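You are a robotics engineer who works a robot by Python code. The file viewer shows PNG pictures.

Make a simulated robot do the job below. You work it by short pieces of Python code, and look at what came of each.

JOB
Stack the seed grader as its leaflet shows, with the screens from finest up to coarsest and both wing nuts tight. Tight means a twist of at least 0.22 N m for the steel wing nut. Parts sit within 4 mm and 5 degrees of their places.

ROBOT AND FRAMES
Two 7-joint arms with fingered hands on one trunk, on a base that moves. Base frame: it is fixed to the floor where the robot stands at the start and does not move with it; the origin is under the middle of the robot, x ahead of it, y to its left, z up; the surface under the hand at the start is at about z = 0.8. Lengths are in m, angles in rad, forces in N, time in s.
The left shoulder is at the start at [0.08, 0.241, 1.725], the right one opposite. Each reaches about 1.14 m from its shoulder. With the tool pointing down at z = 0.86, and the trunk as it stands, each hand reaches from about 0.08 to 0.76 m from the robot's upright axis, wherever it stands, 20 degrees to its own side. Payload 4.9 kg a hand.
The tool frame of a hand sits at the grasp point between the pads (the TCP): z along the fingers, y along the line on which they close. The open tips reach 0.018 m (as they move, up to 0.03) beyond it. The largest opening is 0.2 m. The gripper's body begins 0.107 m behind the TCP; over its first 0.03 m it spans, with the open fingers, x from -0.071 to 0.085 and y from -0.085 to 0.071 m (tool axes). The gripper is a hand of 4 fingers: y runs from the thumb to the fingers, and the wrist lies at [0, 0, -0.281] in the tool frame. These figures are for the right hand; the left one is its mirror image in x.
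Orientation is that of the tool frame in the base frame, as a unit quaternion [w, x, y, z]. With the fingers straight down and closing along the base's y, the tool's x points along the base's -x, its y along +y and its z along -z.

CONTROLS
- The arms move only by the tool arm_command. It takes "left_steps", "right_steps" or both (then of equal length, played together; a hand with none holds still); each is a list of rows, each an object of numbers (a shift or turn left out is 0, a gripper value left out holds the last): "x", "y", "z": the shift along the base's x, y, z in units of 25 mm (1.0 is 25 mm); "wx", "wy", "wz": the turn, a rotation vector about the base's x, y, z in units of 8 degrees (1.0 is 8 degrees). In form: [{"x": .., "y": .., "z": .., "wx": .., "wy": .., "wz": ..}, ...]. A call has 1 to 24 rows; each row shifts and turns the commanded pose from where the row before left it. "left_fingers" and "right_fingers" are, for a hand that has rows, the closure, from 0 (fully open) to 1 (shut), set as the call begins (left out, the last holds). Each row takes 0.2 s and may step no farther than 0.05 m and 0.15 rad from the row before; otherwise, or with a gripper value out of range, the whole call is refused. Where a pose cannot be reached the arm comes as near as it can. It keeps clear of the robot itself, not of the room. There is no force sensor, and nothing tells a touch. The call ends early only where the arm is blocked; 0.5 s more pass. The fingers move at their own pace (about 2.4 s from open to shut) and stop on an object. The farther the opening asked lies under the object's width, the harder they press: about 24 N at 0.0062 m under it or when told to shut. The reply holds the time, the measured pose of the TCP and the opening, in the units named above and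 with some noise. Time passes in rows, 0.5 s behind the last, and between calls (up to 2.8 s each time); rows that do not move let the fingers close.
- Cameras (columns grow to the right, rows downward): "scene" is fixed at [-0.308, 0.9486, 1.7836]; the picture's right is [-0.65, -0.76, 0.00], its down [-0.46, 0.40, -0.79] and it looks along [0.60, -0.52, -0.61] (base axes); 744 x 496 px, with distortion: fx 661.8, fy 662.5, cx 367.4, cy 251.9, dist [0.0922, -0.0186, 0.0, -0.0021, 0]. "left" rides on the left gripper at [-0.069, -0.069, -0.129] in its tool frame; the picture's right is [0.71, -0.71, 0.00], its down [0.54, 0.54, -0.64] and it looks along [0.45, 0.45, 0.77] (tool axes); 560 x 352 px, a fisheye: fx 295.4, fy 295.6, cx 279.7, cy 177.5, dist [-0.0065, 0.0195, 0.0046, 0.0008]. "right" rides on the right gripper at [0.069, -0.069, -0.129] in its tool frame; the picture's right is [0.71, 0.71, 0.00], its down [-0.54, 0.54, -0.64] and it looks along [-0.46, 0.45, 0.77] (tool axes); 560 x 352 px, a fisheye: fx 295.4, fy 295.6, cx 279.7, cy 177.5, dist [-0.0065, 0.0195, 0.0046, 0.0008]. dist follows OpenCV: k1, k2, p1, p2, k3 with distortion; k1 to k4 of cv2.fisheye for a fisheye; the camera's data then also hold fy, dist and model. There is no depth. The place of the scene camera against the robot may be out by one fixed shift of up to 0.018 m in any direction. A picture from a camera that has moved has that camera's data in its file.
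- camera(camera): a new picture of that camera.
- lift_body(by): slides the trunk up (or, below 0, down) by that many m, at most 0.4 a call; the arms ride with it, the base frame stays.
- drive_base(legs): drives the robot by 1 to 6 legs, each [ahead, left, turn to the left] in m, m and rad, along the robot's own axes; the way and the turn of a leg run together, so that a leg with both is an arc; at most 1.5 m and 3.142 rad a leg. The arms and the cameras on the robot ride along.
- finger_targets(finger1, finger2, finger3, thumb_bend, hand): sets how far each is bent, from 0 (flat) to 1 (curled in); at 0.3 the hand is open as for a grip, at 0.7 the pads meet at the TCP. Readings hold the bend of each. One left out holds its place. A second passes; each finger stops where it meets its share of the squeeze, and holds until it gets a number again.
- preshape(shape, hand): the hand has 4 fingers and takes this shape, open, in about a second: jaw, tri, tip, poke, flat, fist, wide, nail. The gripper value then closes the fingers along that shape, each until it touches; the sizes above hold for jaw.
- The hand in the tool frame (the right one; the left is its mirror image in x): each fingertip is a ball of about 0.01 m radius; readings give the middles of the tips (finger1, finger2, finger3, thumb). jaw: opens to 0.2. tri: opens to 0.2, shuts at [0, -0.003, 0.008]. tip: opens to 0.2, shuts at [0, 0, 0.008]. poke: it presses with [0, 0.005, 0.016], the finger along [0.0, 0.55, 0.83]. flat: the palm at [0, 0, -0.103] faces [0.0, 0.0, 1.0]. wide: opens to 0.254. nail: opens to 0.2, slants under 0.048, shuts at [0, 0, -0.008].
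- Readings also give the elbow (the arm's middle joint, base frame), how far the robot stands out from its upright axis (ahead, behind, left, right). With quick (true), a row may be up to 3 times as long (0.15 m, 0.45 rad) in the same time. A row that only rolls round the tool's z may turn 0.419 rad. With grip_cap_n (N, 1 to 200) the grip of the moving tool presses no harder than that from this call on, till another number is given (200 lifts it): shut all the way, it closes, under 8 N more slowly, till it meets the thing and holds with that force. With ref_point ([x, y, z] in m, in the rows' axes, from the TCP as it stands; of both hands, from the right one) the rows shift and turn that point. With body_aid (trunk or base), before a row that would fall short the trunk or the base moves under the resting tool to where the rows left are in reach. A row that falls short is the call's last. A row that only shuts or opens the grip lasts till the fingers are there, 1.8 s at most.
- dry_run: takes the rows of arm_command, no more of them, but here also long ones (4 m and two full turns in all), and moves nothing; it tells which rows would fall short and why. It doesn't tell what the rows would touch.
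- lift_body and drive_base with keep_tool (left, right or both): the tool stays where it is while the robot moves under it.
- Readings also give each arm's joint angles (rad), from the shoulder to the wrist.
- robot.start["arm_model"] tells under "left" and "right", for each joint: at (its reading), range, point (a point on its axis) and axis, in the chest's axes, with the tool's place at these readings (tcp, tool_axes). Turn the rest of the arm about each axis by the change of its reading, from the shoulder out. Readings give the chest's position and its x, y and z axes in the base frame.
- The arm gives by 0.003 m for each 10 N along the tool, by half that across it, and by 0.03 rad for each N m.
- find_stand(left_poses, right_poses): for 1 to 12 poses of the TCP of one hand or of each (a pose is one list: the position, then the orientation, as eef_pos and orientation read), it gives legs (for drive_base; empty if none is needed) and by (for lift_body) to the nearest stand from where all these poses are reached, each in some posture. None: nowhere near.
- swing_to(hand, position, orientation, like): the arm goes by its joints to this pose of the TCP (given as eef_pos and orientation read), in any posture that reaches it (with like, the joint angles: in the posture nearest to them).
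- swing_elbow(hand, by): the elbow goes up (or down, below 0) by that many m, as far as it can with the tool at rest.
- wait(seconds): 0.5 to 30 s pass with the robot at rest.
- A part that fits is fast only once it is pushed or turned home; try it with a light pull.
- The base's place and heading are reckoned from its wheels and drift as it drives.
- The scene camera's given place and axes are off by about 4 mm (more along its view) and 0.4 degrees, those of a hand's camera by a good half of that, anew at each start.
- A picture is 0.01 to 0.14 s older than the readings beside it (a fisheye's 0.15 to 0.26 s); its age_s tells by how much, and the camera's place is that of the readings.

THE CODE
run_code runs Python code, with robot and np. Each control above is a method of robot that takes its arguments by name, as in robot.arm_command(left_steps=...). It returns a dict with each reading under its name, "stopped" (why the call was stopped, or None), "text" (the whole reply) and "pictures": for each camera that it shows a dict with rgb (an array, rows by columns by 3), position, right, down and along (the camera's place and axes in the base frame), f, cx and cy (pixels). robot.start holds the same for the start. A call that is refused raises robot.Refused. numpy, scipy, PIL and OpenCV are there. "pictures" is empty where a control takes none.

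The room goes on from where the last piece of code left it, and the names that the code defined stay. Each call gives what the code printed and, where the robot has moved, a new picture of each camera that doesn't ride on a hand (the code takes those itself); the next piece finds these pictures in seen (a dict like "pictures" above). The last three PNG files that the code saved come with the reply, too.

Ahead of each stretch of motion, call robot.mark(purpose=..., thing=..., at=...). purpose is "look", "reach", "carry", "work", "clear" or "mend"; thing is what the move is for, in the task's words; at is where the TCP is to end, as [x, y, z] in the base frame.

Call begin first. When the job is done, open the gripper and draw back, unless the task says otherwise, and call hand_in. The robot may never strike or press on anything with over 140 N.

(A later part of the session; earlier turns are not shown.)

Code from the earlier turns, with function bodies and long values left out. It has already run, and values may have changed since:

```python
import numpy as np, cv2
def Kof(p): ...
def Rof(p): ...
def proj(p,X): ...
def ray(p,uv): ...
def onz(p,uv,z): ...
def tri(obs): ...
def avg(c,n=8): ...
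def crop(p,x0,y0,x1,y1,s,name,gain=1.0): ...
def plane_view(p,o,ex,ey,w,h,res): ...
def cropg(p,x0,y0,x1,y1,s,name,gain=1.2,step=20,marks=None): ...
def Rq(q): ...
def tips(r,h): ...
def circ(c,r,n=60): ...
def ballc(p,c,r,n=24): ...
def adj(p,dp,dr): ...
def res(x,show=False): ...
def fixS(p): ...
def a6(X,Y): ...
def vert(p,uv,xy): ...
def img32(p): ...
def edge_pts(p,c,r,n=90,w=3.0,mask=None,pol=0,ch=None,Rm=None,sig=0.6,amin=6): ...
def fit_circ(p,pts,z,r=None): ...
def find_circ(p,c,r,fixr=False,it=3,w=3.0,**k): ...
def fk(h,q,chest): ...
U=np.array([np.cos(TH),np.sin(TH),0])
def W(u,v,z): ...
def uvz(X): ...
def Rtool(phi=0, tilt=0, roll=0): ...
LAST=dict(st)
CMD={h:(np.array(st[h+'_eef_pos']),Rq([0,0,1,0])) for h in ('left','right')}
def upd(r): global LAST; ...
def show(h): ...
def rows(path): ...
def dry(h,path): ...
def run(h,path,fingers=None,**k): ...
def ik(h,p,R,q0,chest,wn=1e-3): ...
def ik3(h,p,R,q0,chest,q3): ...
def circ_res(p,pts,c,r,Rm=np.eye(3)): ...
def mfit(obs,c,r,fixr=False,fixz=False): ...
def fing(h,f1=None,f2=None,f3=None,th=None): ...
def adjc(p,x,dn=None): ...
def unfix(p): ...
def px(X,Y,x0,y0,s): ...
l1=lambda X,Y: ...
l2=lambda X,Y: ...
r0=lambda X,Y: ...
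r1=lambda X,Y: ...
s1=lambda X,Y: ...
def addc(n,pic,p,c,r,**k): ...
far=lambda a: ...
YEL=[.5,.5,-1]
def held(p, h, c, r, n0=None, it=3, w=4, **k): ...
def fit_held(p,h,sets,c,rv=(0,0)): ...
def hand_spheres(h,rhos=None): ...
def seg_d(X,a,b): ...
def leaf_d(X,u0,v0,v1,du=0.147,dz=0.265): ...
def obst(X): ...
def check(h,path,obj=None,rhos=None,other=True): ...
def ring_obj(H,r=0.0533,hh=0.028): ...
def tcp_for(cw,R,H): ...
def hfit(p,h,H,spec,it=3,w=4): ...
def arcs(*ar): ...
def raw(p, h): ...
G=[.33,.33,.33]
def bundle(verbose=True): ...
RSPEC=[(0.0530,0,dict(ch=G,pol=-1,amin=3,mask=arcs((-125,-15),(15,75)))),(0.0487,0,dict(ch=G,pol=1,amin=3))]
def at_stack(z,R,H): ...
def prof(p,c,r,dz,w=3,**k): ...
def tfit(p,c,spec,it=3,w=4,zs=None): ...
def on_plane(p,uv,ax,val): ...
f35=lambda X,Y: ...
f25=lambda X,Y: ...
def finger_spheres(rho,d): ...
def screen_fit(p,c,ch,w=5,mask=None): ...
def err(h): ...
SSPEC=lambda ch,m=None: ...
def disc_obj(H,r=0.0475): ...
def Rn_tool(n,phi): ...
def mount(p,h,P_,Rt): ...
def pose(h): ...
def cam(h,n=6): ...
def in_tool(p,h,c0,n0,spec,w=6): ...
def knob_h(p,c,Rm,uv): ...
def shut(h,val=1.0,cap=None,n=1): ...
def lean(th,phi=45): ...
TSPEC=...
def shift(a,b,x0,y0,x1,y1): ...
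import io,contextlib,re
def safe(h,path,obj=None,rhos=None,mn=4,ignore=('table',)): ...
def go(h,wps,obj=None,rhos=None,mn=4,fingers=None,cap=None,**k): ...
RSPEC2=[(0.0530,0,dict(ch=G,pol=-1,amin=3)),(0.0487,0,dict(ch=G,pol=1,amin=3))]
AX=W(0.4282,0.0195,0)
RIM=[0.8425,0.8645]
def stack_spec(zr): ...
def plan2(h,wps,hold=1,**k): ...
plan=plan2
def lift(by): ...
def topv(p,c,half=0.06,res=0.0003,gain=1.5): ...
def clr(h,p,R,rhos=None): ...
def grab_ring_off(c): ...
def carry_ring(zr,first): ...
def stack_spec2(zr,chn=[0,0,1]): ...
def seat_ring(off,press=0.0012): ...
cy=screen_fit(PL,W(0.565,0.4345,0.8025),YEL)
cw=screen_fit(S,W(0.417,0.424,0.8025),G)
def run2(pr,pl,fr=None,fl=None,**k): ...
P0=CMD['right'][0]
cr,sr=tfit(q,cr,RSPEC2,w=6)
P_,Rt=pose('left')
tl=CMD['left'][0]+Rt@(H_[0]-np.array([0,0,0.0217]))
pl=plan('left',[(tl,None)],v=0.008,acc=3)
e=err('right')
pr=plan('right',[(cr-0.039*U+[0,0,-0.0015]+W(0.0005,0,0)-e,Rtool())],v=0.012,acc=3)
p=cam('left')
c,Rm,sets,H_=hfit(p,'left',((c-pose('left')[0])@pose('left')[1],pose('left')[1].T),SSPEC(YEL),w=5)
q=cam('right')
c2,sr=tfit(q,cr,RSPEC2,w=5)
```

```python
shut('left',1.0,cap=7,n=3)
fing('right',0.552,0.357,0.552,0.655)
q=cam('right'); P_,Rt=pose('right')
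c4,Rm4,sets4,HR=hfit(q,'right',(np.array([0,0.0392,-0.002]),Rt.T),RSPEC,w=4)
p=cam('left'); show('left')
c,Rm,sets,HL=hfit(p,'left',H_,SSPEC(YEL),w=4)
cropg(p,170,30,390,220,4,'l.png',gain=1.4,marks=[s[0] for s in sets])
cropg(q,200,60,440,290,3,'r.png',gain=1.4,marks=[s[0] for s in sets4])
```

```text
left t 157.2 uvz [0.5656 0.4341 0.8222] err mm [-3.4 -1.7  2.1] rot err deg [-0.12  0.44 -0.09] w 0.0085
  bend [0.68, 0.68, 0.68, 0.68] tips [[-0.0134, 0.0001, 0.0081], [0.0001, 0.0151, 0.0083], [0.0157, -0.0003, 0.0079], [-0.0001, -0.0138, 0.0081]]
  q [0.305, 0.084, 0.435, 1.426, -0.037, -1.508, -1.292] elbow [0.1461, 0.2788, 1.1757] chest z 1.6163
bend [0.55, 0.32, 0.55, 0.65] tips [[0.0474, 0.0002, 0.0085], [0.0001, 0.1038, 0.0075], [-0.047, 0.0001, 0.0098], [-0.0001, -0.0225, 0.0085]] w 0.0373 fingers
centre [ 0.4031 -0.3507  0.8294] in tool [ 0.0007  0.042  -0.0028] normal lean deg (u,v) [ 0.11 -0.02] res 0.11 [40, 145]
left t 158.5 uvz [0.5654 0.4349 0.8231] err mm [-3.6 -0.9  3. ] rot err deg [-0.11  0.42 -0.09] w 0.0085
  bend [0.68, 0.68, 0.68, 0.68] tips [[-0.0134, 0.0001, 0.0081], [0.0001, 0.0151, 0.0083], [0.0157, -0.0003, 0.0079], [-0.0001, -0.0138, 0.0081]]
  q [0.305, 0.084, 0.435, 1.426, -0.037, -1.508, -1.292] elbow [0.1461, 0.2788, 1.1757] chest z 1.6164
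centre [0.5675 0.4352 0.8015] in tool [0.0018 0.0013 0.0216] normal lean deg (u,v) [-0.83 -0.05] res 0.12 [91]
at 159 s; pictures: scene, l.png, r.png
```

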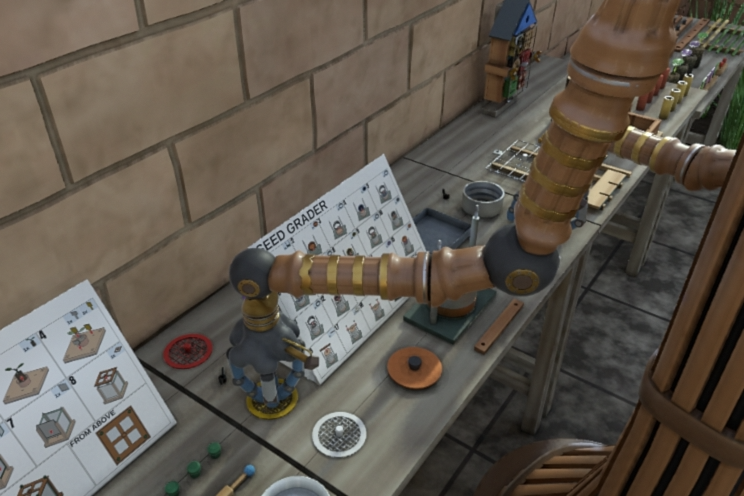

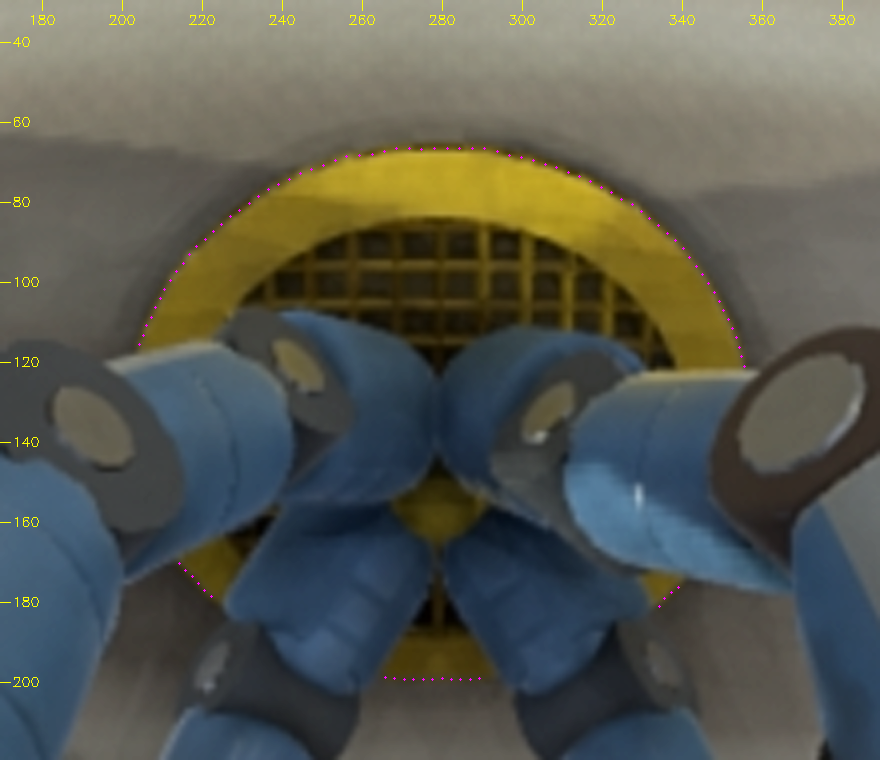

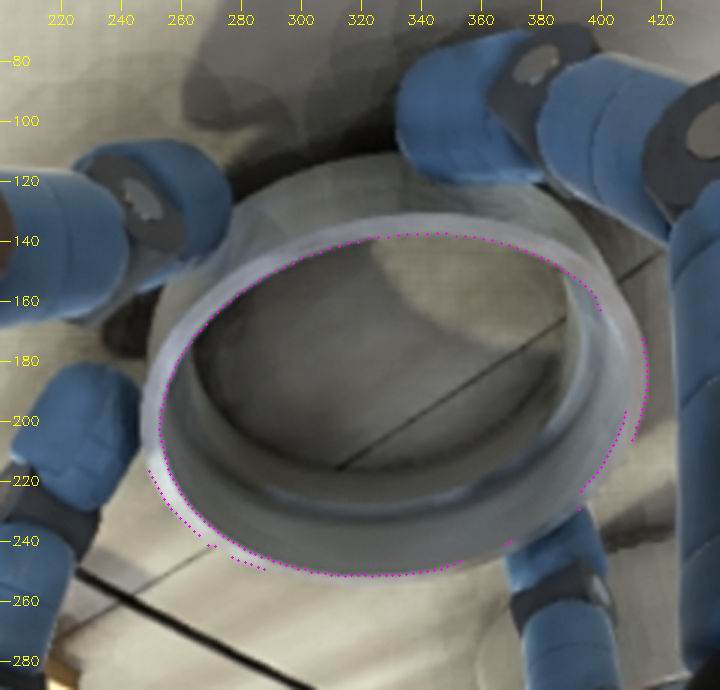

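```python
RL=Rtool(-45)
hov=at_stack(RIM[3]+0.018,RL,HL); P0=CMD['left'][0]
wps=[(P0+W(-0.005,0.006,0.035),None),(W(0.44,0.42,0.915),None),(W(0.315,0.22,0.955),None),(W(0.28,0.0195,0.955),None),(hov+W(0.002,0.002,-0.002),None)]
path=plan('left',wps,v=0.042,rnd=0.06,acc=4,hold=2)
safe('left',path,disc_obj(HL),mn=3)
robot.mark(purpose='carry',thing='yellow screen',at=[float(x) for x in AX+[0,0,RIM[3]+0.006]])
run('left',path)
p=cam('left')
c,Rm,sets,HL=hfit(p,'left',HL,SSPEC(YEL),w=4)
cs,ss=tfit(p,AX+[0,0,RIM[3]],TSPEC,w=6,zs=0.002)
print('offset',uvz(cs-c).round(4))
cropg(p,170,10,400,220,5,'l.png',gain=1.4,marks=[s[0] for s in sets]+[(s[0],(0,255,255)) for s in ss])
```

```text
clear: {'hand-postA': (14, 20), 'hand-postB': (16, 20), 'hand-leaflet': (10, 1), 'hand-table': (6, 1), 'obj-postA': (18, 24), 'obj-postB': (21, 22), 'obj-leaflet': (28, 4), 'obj-table': (-1, 1)} rows 24 q4 min 1.43 q6 -1.81..-1.51 q7 -1.30..0.13
left t 164.5 uvz [0.4259 0.0202 0.9485] err mm [-2.1 -1.   1.7] rot err deg [0.   0.   0.01] w 0.0089
  bend [0.69, 0.68, 0.68, 0.68] tips [[-0.0134, 0.0001, 0.0081], [0.0001, 0.0151, 0.0083], [0.0157, -0.0003, 0.0079], [-0.0001, -0.0138, 0.0081]]
  q [0.101, -0.248, -0.372, 2.037, -0.091, -1.803, -0.316] elbow [0.008, 0.217, 1.1752] chest z 1.6181
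centre [0.4283 0.0203 0.9268] in tool [0.002  0.0014 0.022 ] normal lean deg (u,v) [-2.43 -0.51] res 0.3 [96]
target [0.4272 0.0205 0.9085] res 0.2 [86, 72] sd mm [0.1 0.1 0.3]
offset [-0.0011  0.0001 -0.0183]
at 164 s; pictures: scene, l.png
```

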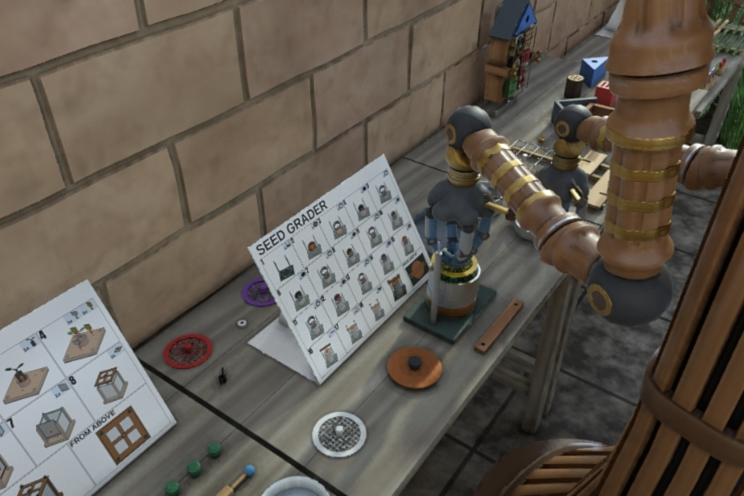

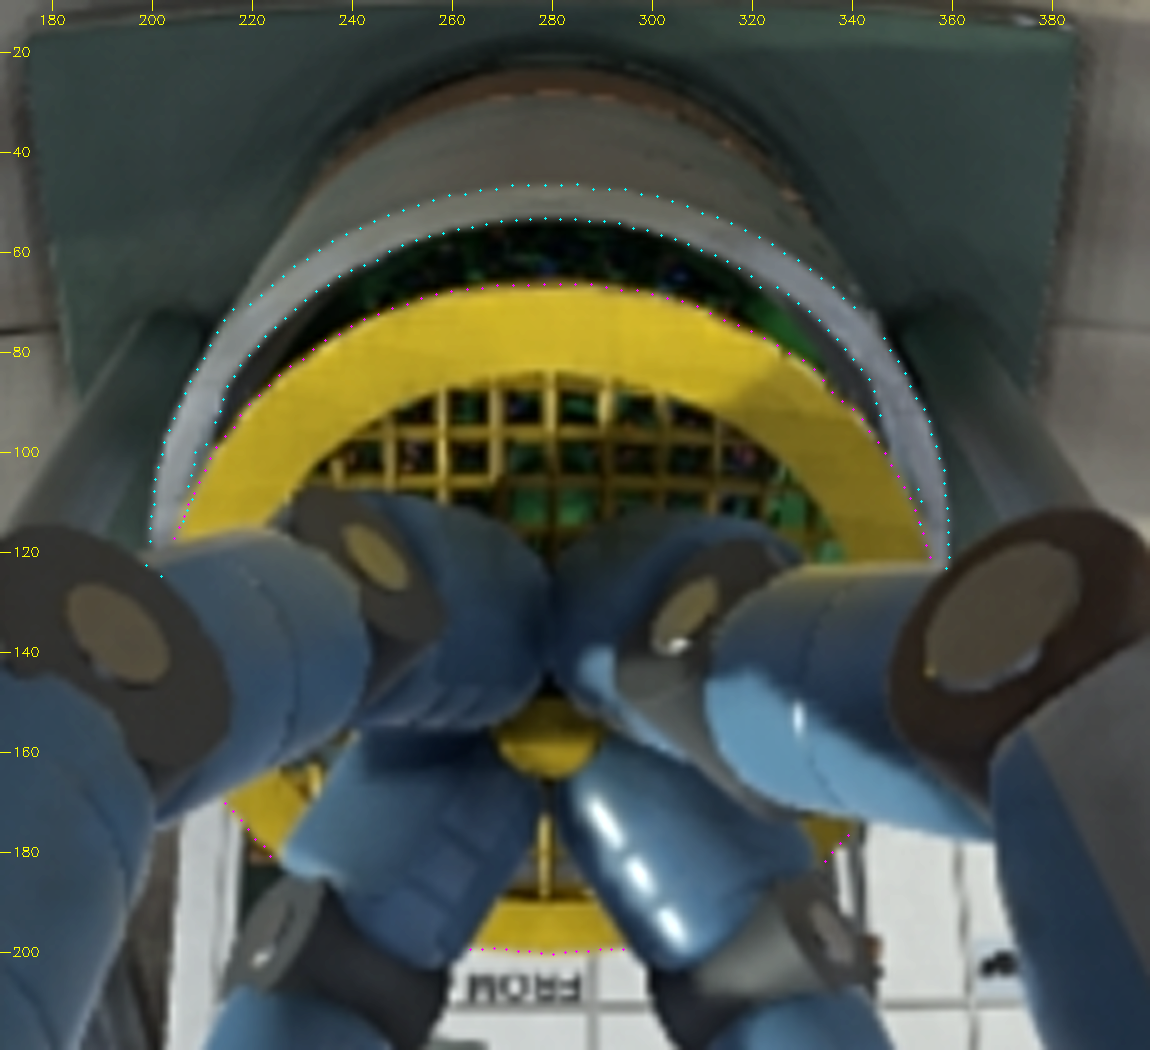

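```python
d=cs-c; d[2]+=0.0065
go('left',[(CMD['left'][0]+d,None)],v=0.007,acc=2,mn=2)
p=cam('left')
c,Rm,sets,HL=hfit(p,'left',HL,SSPEC(YEL),w=4)
cs,ss=tfit(p,cs,TSPEC,w=4,zs=0.002)
print('offset',uvz(cs-c).round(4))
cropg(p,170,10,400,220,5,'l.png',gain=1.4,marks=[s[0] for s in sets]+[(s[0],(0,255,255)) for s in ss])
```

```text
clear: {'hand-postA': (15, 4), 'hand-postB': (16, 4)} rows 4 q4 min 2.01 q6 -1.80..-1.77 q7 -0.33..-0.33
left t 165.7 uvz [0.4264 0.0195 0.9357] err mm [-0.5 -1.8  0.8] rot err deg [0.   0.   0.01] w 0.0089
  bend [0.69, 0.68, 0.68, 0.68] tips [[-0.0134, 0.0001, 0.0081], [0.0001, 0.0151, 0.0083], [0.0157, -0.0003, 0.0079], [-0.0001, -0.0138, 0.0081]]
  q [0.101, -0.251, -0.368, 2.011, -0.091, -1.773, -0.314] elbow [0.0082, 0.2186, 1.1738] chest z 1.6181
centre [0.4282 0.02   0.9155] in tool [0.002  0.0013 0.0215] normal lean deg (u,v) [-2.21 -0.72] res 0.21 [97]
target [0.4273 0.0195 0.9083] res 0.2 [76, 73] sd mm [0.1 0.1 0.4]
offset [-0.0009 -0.0005 -0.0071]
at 166 s; pictures: scene, l.png
```

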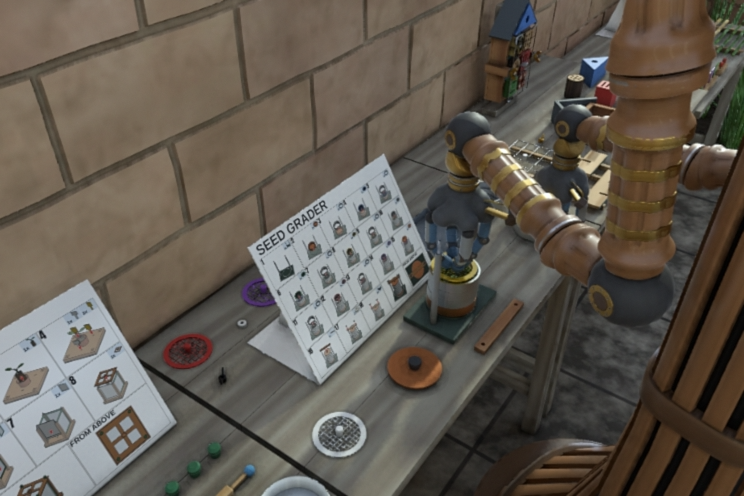

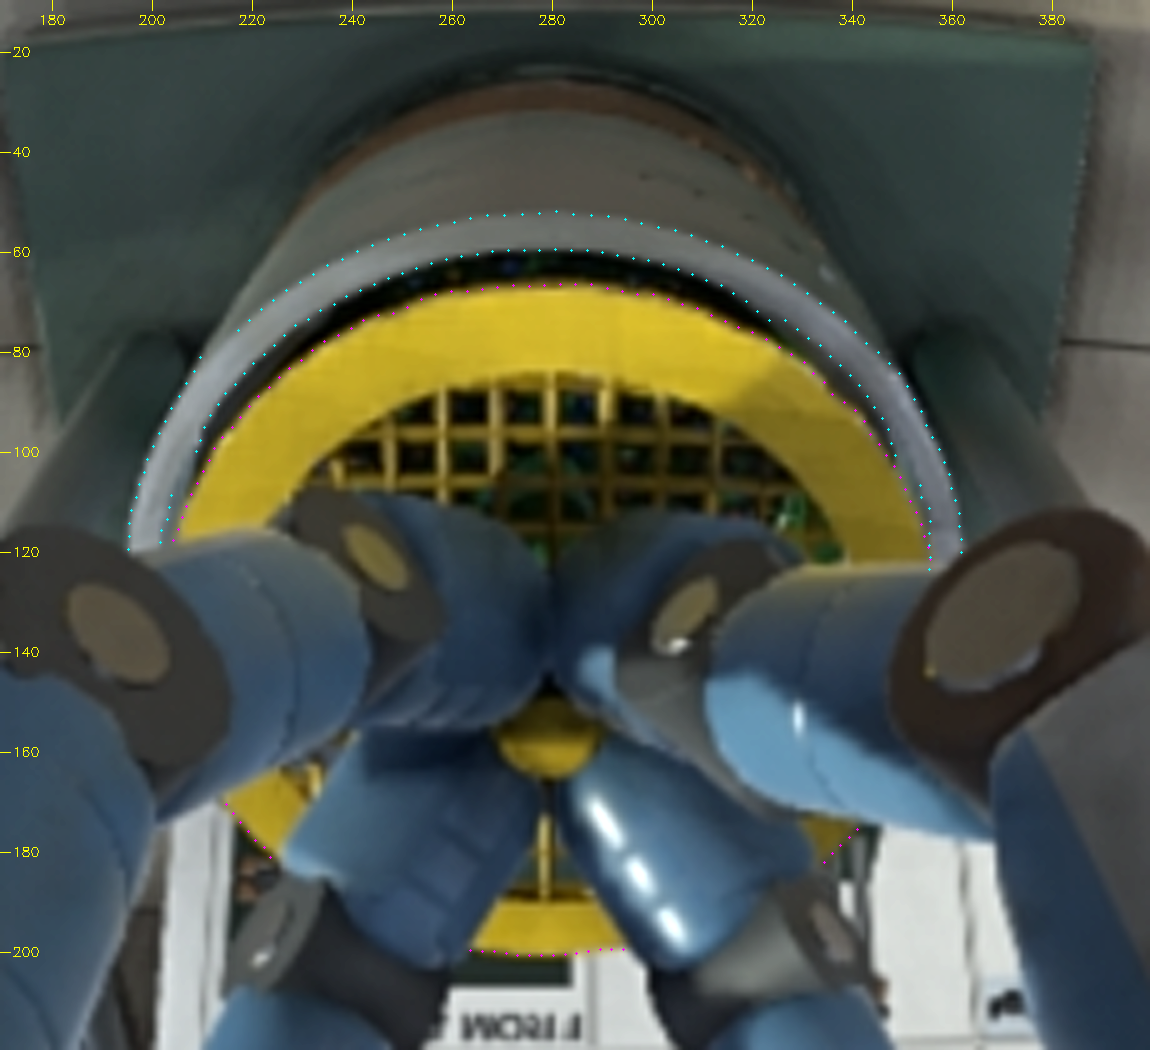

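```python
d=cs-c; P0=CMD['left'][0]
go('left',[(P0+np.r_[d[:2],-0.003],None),(P0+np.r_[d[:2],d[2]-0.0148],None)],v=0.007,acc=2,mn=1,rnd=0.002)
p=cam('left')
cs,ss=tfit(p,cs,TSPEC[:1],w=4,zs=0.001)
c,Rm,sets,H_=hfit(p,'left',HL,[(0.0378,0,dict(ch=YEL,pol=1,amin=3))],w=3)
print('offset',uvz(cs-c).round(4))
cropg(p,170,10,400,220,5,'l.png',gain=1.4,marks=[s[0] for s in sets]+[(s[0],(0,255,255)) for s in ss])
```

```text
clear: {'hand-postA': (2, 6), 'hand-postB': (3, 6)} rows 6 q4 min 1.96 q6 -1.77..-1.72 q7 -0.33..-0.33
left t 167.1 uvz [0.4245 0.0197 0.9157] err mm [-1.5 -1.2  2.7] rot err deg [0.   0.   0.01] w 0.0089
  bend [0.69, 0.68, 0.68, 0.68] tips [[-0.0134, 0.0001, 0.0081], [0.0001, 0.0151, 0.0083], [0.0157, -0.0003, 0.0079], [-0.0001, -0.0138, 0.0081]]
  q [0.101, -0.258, -0.361, 1.965, -0.091, -1.721, -0.316] elbow [0.0064, 0.2179, 1.1757] chest z 1.6181
target [0.4267 0.0189 0.9081] res 0.1 [61] sd mm [0.2 0.1 0.6]
centre [0.4244 0.0214 0.9012] in tool [ 0.0008 -0.0016  0.0151] normal lean deg (u,v) [ 3.23 -5.61] res 0.38 [53]
offset [ 0.0023 -0.0024  0.007 ]
at 167 s; pictures: scene, l.png
```

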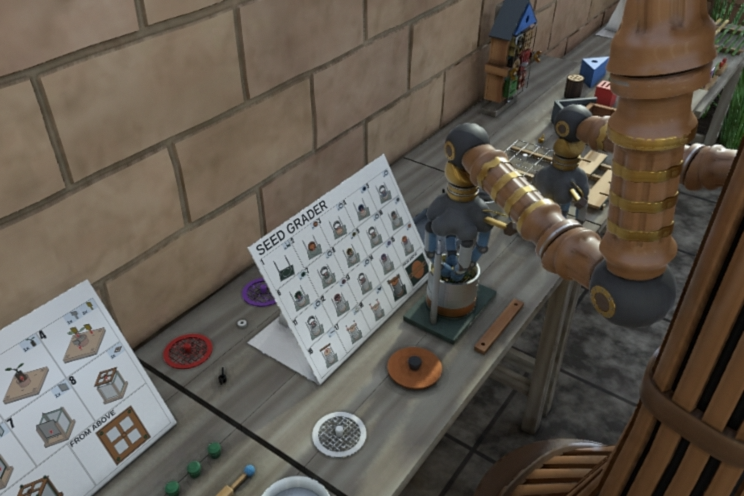

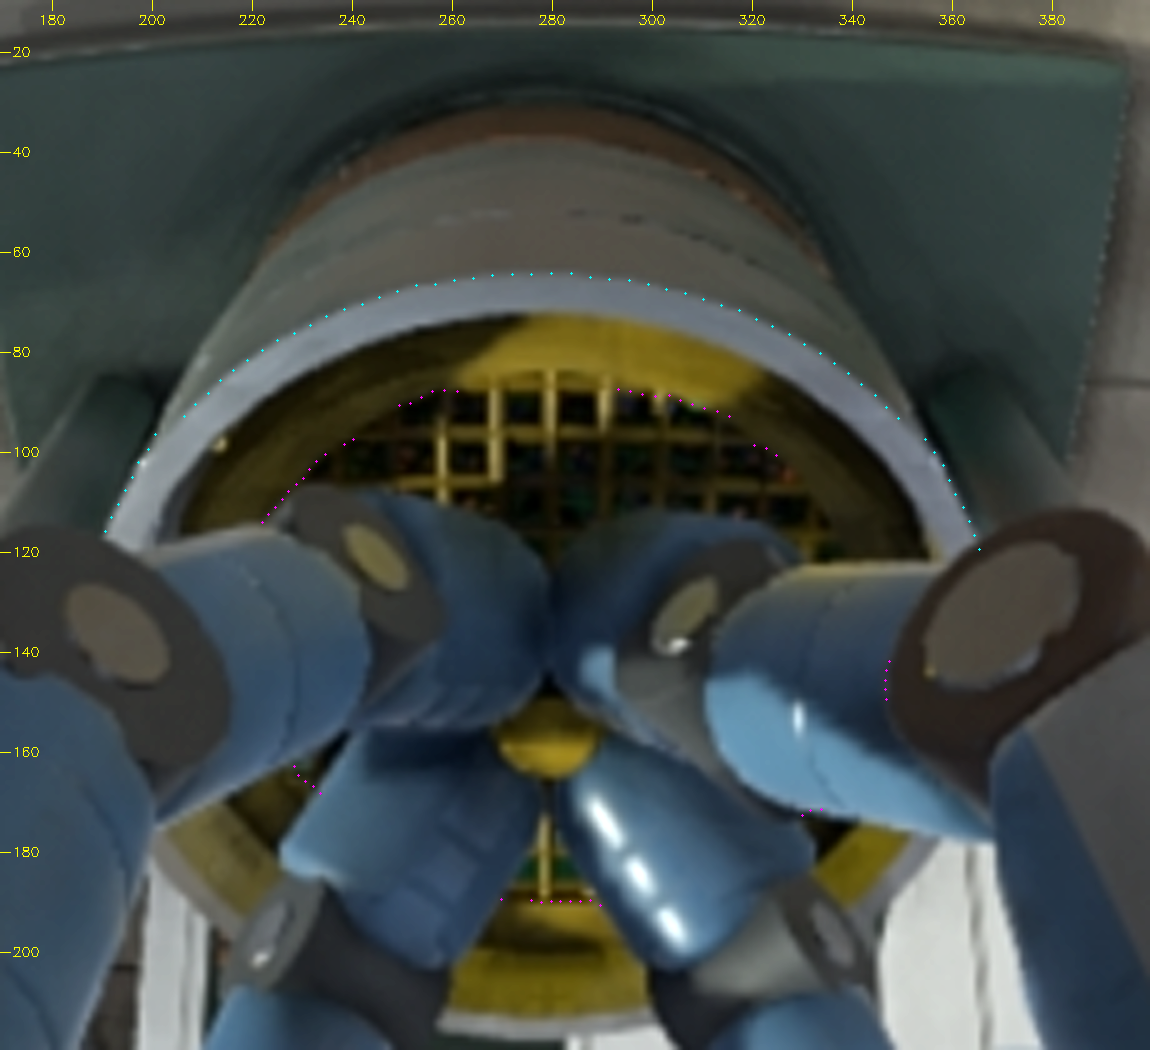

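```python
def leave_screen(h,ch,dz=0.036):
    global cs
    up=CMD[h][0]+W(0,0,dz)
    robot.mark(purpose='clear',thing='screen',at=[float(x) for x in up])
    path=[CMD[h]]*3+plan(h,[(up,None)],v=0.015,acc=2)[1:]
    safe(h,path,rhos=[0.025]*4,mn=1)
    run(h,path,fingers=0.85,grip_cap_n=200)
    p=cam(h)
    cs,ss=tfit(p,cs,TSPEC,w=4,zs=0.001)
    cropg(p,170,10,400,220,5,'l.png',gain=1.4,marks=[(s[0],(0,255,255)) for s in ss]+[(proj(p,circ(cs+[0,0,-0.016],0.0378,50)),(255,0,255)),(proj(p,circ(cs,0.006,20)),(255,0,255))])
    return p
p=leave_screen('left',YEL)
q=cam('right'); show('right')
c4,Rm4,sets4,HR=hfit(q,'right',HR,RSPEC,w=4)
```

```text
clear: {'hand-postA': (2, 1), 'hand-postB': (3, 1)} rows 7 q4 min 1.96 q6 -1.81..-1.72 q7 -0.33..-0.32
left t 169.6 uvz [0.4242 0.0193 0.9513] err mm [-1.8 -1.5  2.3] rot err deg [0.   0.   0.01] w 0.0297
  bend [0.64, 0.64, 0.64, 0.64] tips [[-0.0248, -0.0002, 0.0083], [0.0001, 0.0254, 0.0081], [0.0255, -0.0002, 0.008], [-0.0001, -0.0249, 0.008]]
  q [0.096, -0.253, -0.367, 2.047, -0.093, -1.808, -0.314] elbow [0.0074, 0.2181, 1.1753] chest z 1.6181
target [0.4272 0.019  0.9117] res 0.11 [68, 64] sd mm [0.1 0.1 0.6]
right t 169.6 uvz [ 0.3624 -0.3525  0.8264] err mm [ 0.1 -1.6 -1.1] rot err deg [0.02 0.09 0.32] w 0.0382
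  bend [0.55, 0.34, 0.55, 0.66] tips [[0.0479, 0.0011, 0.0085], [-0.0002, 0.0984, 0.0084], [-0.0481, -0.0008, 0.0092], [-0.0004, -0.0216, 0.0094]]
  q [-0.075, -0.222, 0.096, 1.735, 0.019, -1.515, -0.26] elbow [0.0226, -0.2507, 1.1737] chest z 1.6181
centre [ 0.4014 -0.3523  0.8293] in tool [-0.0001  0.039  -0.003 ] normal lean deg (u,v) [ 0.04 -0.  ] res 0.19 [46, 158]
at 170 s; pictures: scene, l.png
```

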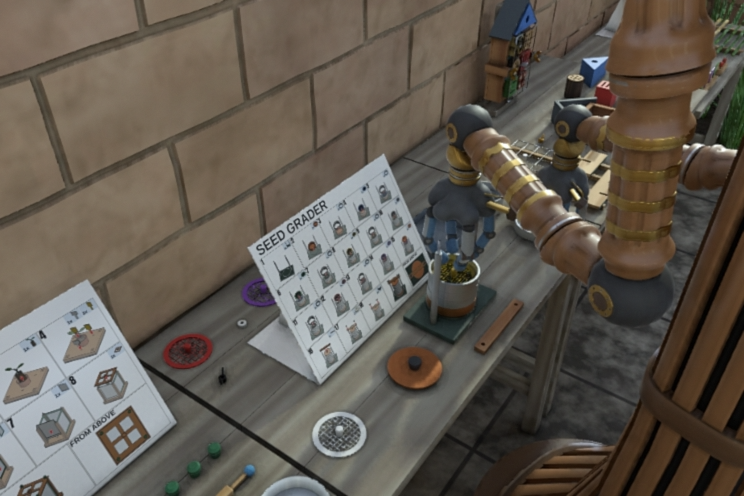

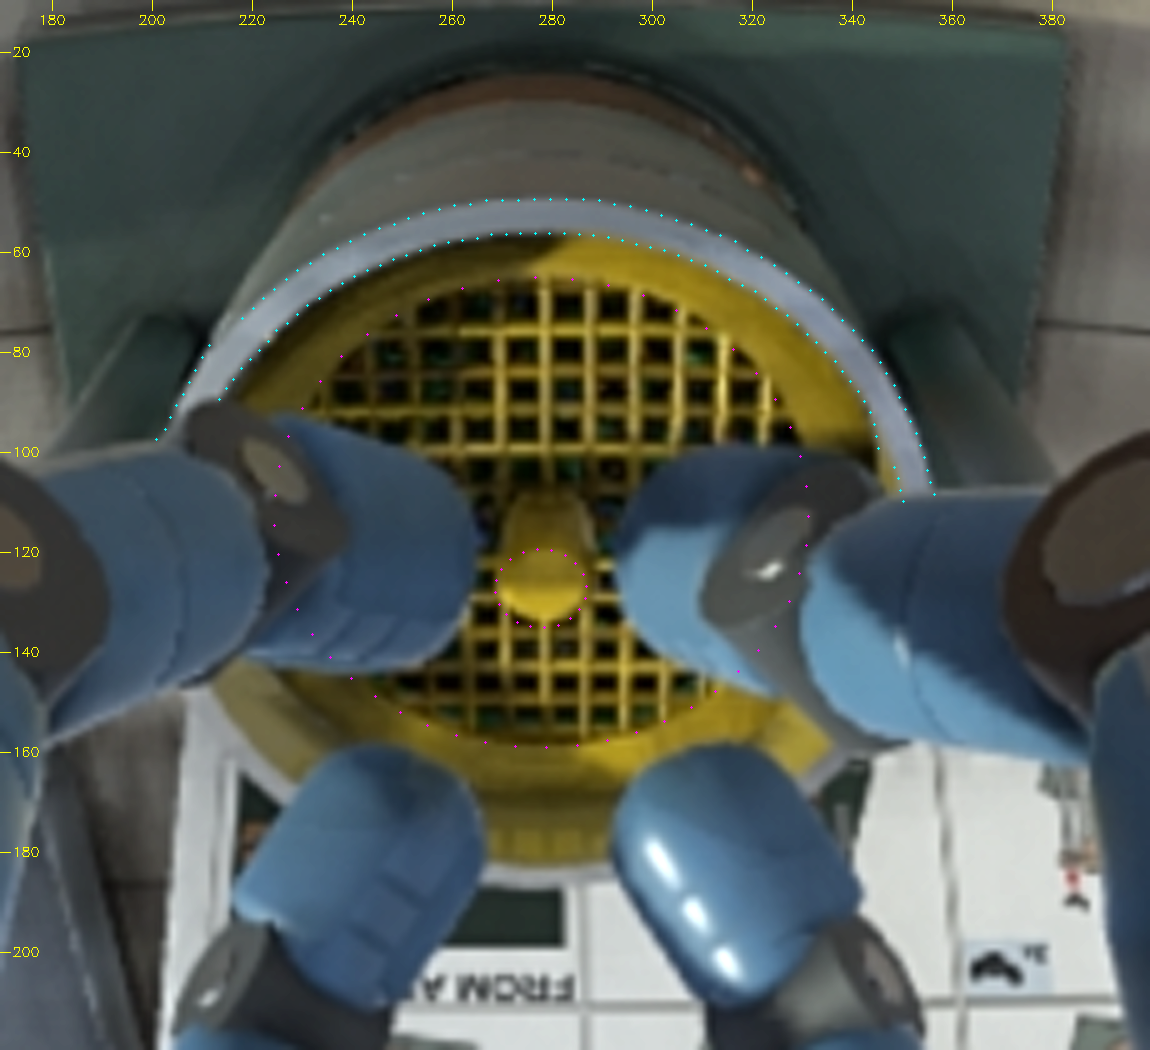

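```python
def body_spheres(h,path,obj=None,rhos=None):
    sp=hand_spheres(h,rhos); q=np.array(LAST[h+'_joint angles']); chest=np.array(LAST['chest position']); out=[]
    for p,R in path:
        q,e,pts=ik(h,p,R,q,chest)
        o=[np.c_[p+sp[:,:3]@R.T,sp[:,3]],[np.r_[pts[3]+k*(pts[5]-pts[3]),0.075 if k==0 else 0.055] for k in np.linspace(0,1,10)]]
        if obj is not None: o.append(np.c_[p+obj[:,:3]@R.T,obj[:,3]])
        out.append(np.vstack(o))
    return out
def pair(pr,pl,objr=None,objl=None,mn=0.06):
    n=max(len(pr),len(pl)); pr=pr+[pr[-1]]*(n-len(pr)); pl=pl+[pl[-1]]*(n-len(pl))
    A=body_spheres('right',pr,objr); B=body_spheres('left',pl,objl)
    d=[(np.linalg.norm(a[:,None,:3]-b[None,:,:3],axis=2)-a[:,None,3]-b[None,:,3]).min() for a,b in zip(A,B)]
    print('between arms min %.3f at row %d of %d'%(min(d),int(np.argmin(d)),n-1)); assert min(d)>mn
def ring_path(zr,H,first):
    hov=at_stack(zr+0.044,Rtool(),H)+W(0.0008,0.0012,0.001); z=hov[2]+0.003
    P0=CMD['right'][0]
    wps=[(P0+[0,0,0.035],None)]+[(W(u,v,zz if zz else z),None) for u,v,zz in first]+[(W(0.268,-0.10,z),None),(W(0.275,0.0205,z),None),(hov,None)]
    return plan('right',wps,v=0.04,rnd=0.05,acc=4,hold=2)
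IG=('table','other')
pr=ring_path(RIM[3],HR,[(0.32,-0.27,0.925)]); pr=[pr[0]]*3+pr
safe('right',pr,ring_obj(HR,hh=0.03),ignore=IG)
cw=W(0.4172,0.4238,0.8025)
pl=plan('left',[(W(0.285,0.0205,0.952),None),(W(0.31,0.22,0.94),None),(W(0.39,0.39,0.89),None),(cw+W(0.002,0.002,0.04),None)],v=0.042,rnd=0.06,acc=3,hold=2)
safe('left',pl,ignore=IG)
pair(pr,pl,ring_obj(HR,hh=0.03))
robot.mark(purpose='carry',thing='ring 4 (right hand); left hand reaches for the white screen',at=[float(x) for x in at_stack(RIM[3]+0.022,Rtool(),HR)])
run2(pr,pl)
p=cam('right')
c,Rm,sets,HR=hfit(p,'right',HR,RSPEC,w=4)
cs,ss=tfit(p,AX+[0,0,RIM[3]],stack_spec2(RIM[3]),w=5,zs=0.002)
print('offset',uvz(cs-c).round(4))
cropg(p,200,40,440,270,4,'r.png',gain=1.4,marks=[s[0] for s in sets]+[(s[0],(0,255,255)) for s in ss]+[(proj(p,circ(cs,0.006,20)),(255,0,0))])
q=cam('left')
cw,Rw,sw,HL=hfit(q,'left',((cw-pose('left')[0])@pose('left')[1],pose('left')[1].T),SSPEC(G),w=6)
cropg(q,170,30,390,220,4,'l.png',gain=1.0,marks=[s[0] for s in sw])
```

```text
clear: {'hand-postA': (16, 23), 'hand-postB': (17, 23), 'hand-table': (8, 1), 'hand-other': (-79, 20), 'arm-other': (-85, 21), 'obj-postA': (13, 21), 'obj-postB': (14, 23), 'obj-table': (-1, 1), 'obj-other': (-12, 18)} rows 23 q4 min 1.74 q6 -1.83..-1.52 q7 -0.25..0.76
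right hand would fall short: row 17, 18, 19, 20, 21 (row 17: the arm would meet the other arm; short by 0.022 m and 0.0 rad; the last pose is in reach with the trunk moved by -0.35 m; with body_aid the robot looks for a place from which the rows are in reach)
right fingertips at the last pose, as now bent (base frame): [[0.364, 0.156, 0.942], [0.471, 0.131, 0.942], [0.386, 0.062, 0.942], [0.353, 0.104, 0.942]]
Traceback (most recent call last):
  File "code118", line 21, in <module>
    safe('right',pr,ring_obj(HR,hh=0.03),ignore=IG)
    ~~~~^^^^^^^^^^^^^^^^^^^^^^^^^^^^^^^^^^^^^^^^^^^
  File "code76", line 9, in safe
    if 'every row is in reach' not in r['text']: print(r['text']); raise RuntimeError('reach')
                                                                   ^^^^^^^^^^^^^^^^^^^^^^^^^^^
RuntimeError: reach
at 170 s; pictures: scene
```

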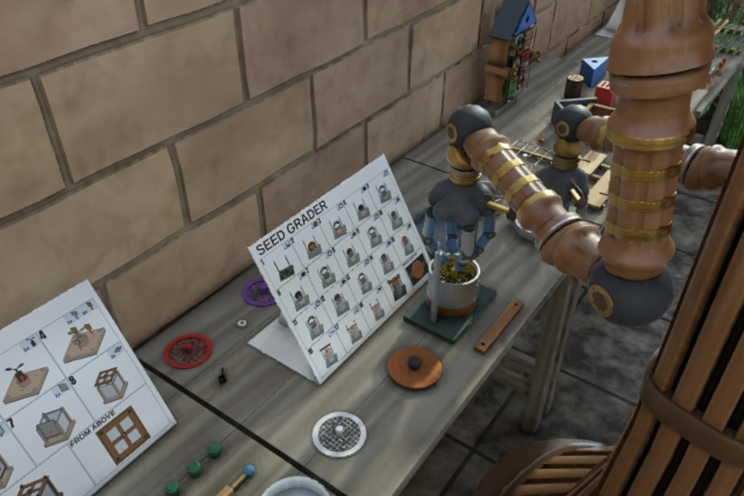

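```python
def safe2(pr,pl,objr=None,objl=None,rr=None,rl=None,mn=4,sep=0.06):
    for h,path,obj,rh in (('right',pr,objr,rr),('left',pl,objl,rl)):
        with contextlib.redirect_stdout(io.StringIO()) as b: check(h,path,obj,rh)
        s=b.getvalue().strip(); print(h,re.sub(r"'\w+-other': \([^)]*\),? ?",'',s))
        for k,v in re.findall(r"'([\w-]+)': \((-?\d+)",s):
            if int(v)<mn and not any(i in k for i in IG): raise RuntimeError('too near: '+k)
    pair(pr,pl,objr,objl,sep)
    n=max(len(pr),len(pl)); pr=pr+[pr[-1]]*(n-len(pr)); pl=pl+[pl[-1]]*(n-len(pl))
    r=robot.dry_run(right_steps=rows(pr)[:24],left_steps=rows(pl)[:24])
    if 'fall short' in r['text']: print(r['text']); raise RuntimeError('reach')
    print(r['text'][:120])
cw=W(0.4172,0.4238,0.8025)
pl=plan('left',[(W(0.285,0.0205,0.952),None),(W(0.31,0.22,0.94),None),(W(0.39,0.39,0.89),None),(cw+W(0.002,0.002,0.04),None)],v=0.042,rnd=0.06,acc=3,hold=2)
safe2(pr,pl,ring_obj(HR,hh=0.03))
robot.mark(purpose='carry',thing='ring 4 (right hand); left hand reaches for the white screen',at=[float(x) for x in at_stack(RIM[3]+0.022,Rtool(),HR)])
run2(pr,pl)
p=cam('right')
c,Rm,sets,HR=hfit(p,'right',HR,RSPEC,w=4)
cs,ss=tfit(p,AX+[0,0,RIM[3]],stack_spec2(RIM[3]),w=5,zs=0.002)
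print('offset',uvz(cs-c).round(4))
cropg(p,200,40,440,270,4,'r.png',gain=1.4,marks=[s[0] for s in sets]+[(s[0],(0,255,255)) for s in ss]+[(proj(p,circ(cs,0.006,20)),(255,0,0))])
q=cam('left')
cw,Rw,sw,HL=hfit(q,'left',((cw-pose('left')[0])@pose('left')[1],pose('left')[1].T),SSPEC(G),w=6)
cropg(q,170,30,390,220,4,'l.png',gain=1.0,marks=[s[0] for s in sw])
```

```text
right clear: {'hand-postA': (16, 23), 'hand-postB': (17, 23), 'hand-table': (8, 1), 'obj-postA': (13, 21), 'obj-postB': (14, 23), 'obj-table': (-1, 1), } rows 23 q4 min 1.74 q6 -1.83..-1.52 q7 -0.25..0.76
left clear: {'hand-postA': (8, 2), 'hand-postB': (9, 2), 'hand-table': (23, 19)} rows 19 q4 min 1.77 q6 -1.81..-1.56 q7 -1.45..-0.28
between arms min 0.088 at row 16 of 23
every row is in reach
left fingertips at the last pose, as now bent (base frame): [[0.295, 0.488, 0.837], [0.329, 0.497,
right t 175.2 uvz [0.3883 0.0194 0.9502] err mm [-1.7 -1.3 -1. ] rot err deg [-0.05  0.25  0.41] w 0.0382
  bend [0.55, 0.34, 0.55, 0.66] tips [[0.0479, 0.0011, 0.0085], [-0.0002, 0.0984, 0.0084], [-0.0481, -0.0008, 0.0092], [-0.0004, -0.0216, 0.0094]]
  q [-0.213, 0.01, -0.667, 1.812, 0.005, -1.82, 0.642] elbow [0.114, -0.2071, 1.1695] chest z 1.6187
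left t 175.2 uvz [0.42   0.4242 0.845 ] err mm [ 0.8 -1.6  2.5] rot err deg [0.   0.   0.01] w 0.0297
  bend [0.64, 0.64, 0.64, 0.64] tips [[-0.0248, -0.0002, 0.0083], [0.0001, 0.0254, 0.0081], [0.0255, -0.0002, 0.008], [-0.0001, -0.0249, 0.008]]
  q [0.017, -0.304, 0.621, 1.784, 0.175, -1.534, -1.175] elbow [-0.0248, 0.265, 1.1799] chest z 1.6187
centre [0.4277 0.0201 0.9535] in tool [ 0.      0.0389 -0.0029] normal lean deg (u,v) [ 0.22 -0.04] res 0.1 [47, 123]
target [0.4273 0.0199 0.9082] res 0.2 [41, 23, 23] sd mm [0.2 0.3 0.3]
offset [-0.0004 -0.0002 -0.0452]
centre [0.4167 0.4227 0.8034] in tool [-0.0033 -0.0006  0.042 ] normal lean deg (u,v) [0.13 0.15] res 0.11 [105]
at 175 s; pictures: scene, r.png, l.png
```

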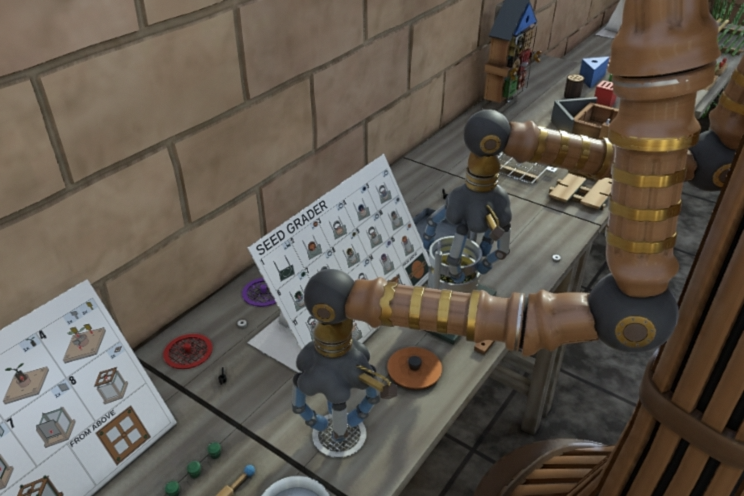

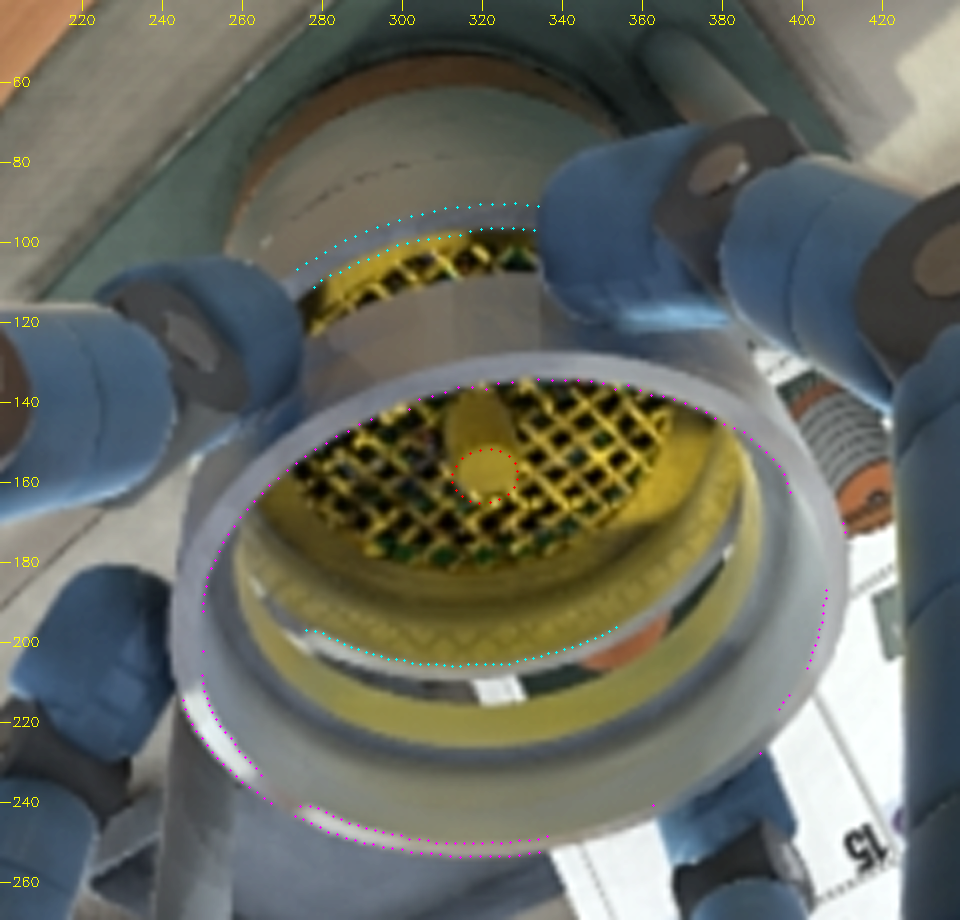

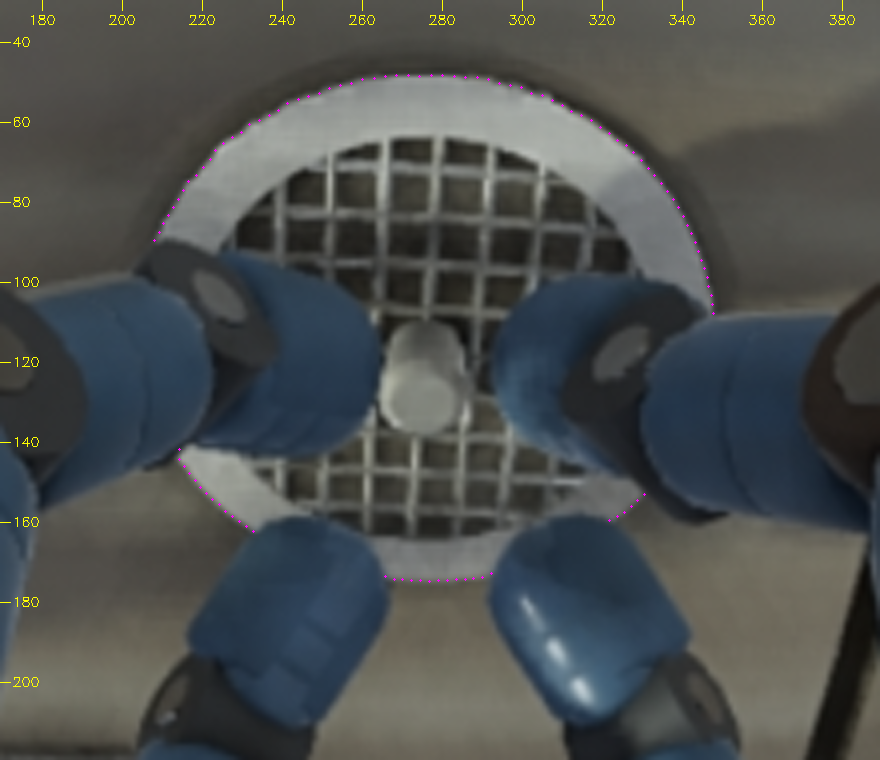

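```python
def seat_path(off,press=0.0012):
    P0=CMD['right'][0]; lat=np.r_[off[:2],0]; dz=off[2]+0.022-press
    return plan('right',[(P0+lat+[0,0,off[2]+0.035],None),(P0+lat+[0,0,dz],None)],v=0.005,acc=2,rnd=0.003)
def knob_path(h,H,z=0.0218):
    ctr=np.array([0.0012,0.001,z]) if h=='left' else np.array([0,0,z])
    return plan(h,[(CMD[h][0]+pose(h)[1]@(H[0]-ctr),None)],v=0.007,acc=3)
pr=seat_path(cs-c); pl=knob_path('left',HL)
safe2(pr,pl)
run2(pr,pl)
p=cam('right')
c,Rm,sets,HR=hfit(p,'right',HR,RSPEC,w=4)
print('rim rel. to lower rim',uvz(c-cs).round(4))
cropg(p,200,40,440,270,4,'r.png',gain=1.4,marks=[s[0] for s in sets])
q=cam('left')
cw,Rw,sw,HL=hfit(q,'left',((cw-pose('left')[0])@pose('left')[1],pose('left')[1].T),SSPEC(G),w=5)
cropg(q,170,30,390,220,4,'l.png',gain=1.0,marks=[s[0] for s in sw])
```

```text
right clear: {'hand-postA': (16, 5), 'hand-postB': (16, 5)} rows 7 q4 min 1.76 q6 -1.82..-1.76 q7 0.64..0.64
left clear: {'hand-table': (3, 6)} rows 6 q4 min 1.74 q6 -1.53..-1.48 q7 -1.18..-1.17
between arms min 0.204 at row 0 of 7
every row is in reach
left fingertips at the last pose, as now bent (base frame): [[0.291, 0.485, 0.817], [0.326, 0.494,
right t 177.1 uvz [0.3896 0.0186 0.9243] err mm [ 0.1 -2.  -2.5] rot err deg [-0.18 -0.14  0.25] w 0.0382
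  bend [0.55, 0.34, 0.55, 0.64] tips [[0.0485, -0.0013, 0.0079], [0.0009, 0.0995, 0.0076], [-0.0482, -0.0007, 0.0072], [-0.0003, -0.0239, 0.0069]]
  q [-0.211, 0.0, -0.661, 1.758, -0.003, -1.758, 0.634] elbow [0.1103, -0.21, 1.172] chest z 1.6186
left t 177.1 uvz [0.4142 0.4218 0.8246] err mm [-0.6 -2.   2.2] rot err deg [0.   0.   0.01] w 0.0297
  bend [0.64, 0.64, 0.64, 0.64] tips [[-0.0248, -0.0002, 0.0083], [0.0001, 0.0254, 0.0081], [0.0255, -0.0002, 0.008], [-0.0001, -0.0249, 0.008]]
  q [0.017, -0.312, 0.609, 1.744, 0.178, -1.485, -1.171] elbow [-0.0254, 0.2601, 1.1835] chest z 1.6186
centre [0.4287 0.0193 0.9285] in tool [ 0.0001  0.0389 -0.0038] normal lean deg (u,v) [0.23 0.07] res 0.11 [56, 127]
rim rel. to lower rim [ 0.0014 -0.0006  0.0203]
centre [0.417  0.4242 0.8027] in tool [0.0041 0.0011 0.023 ] normal lean deg (u,v) [-0.48  0.28] res 0.2 [99]
at 177 s; pictures: scene, r.png, l.png
```

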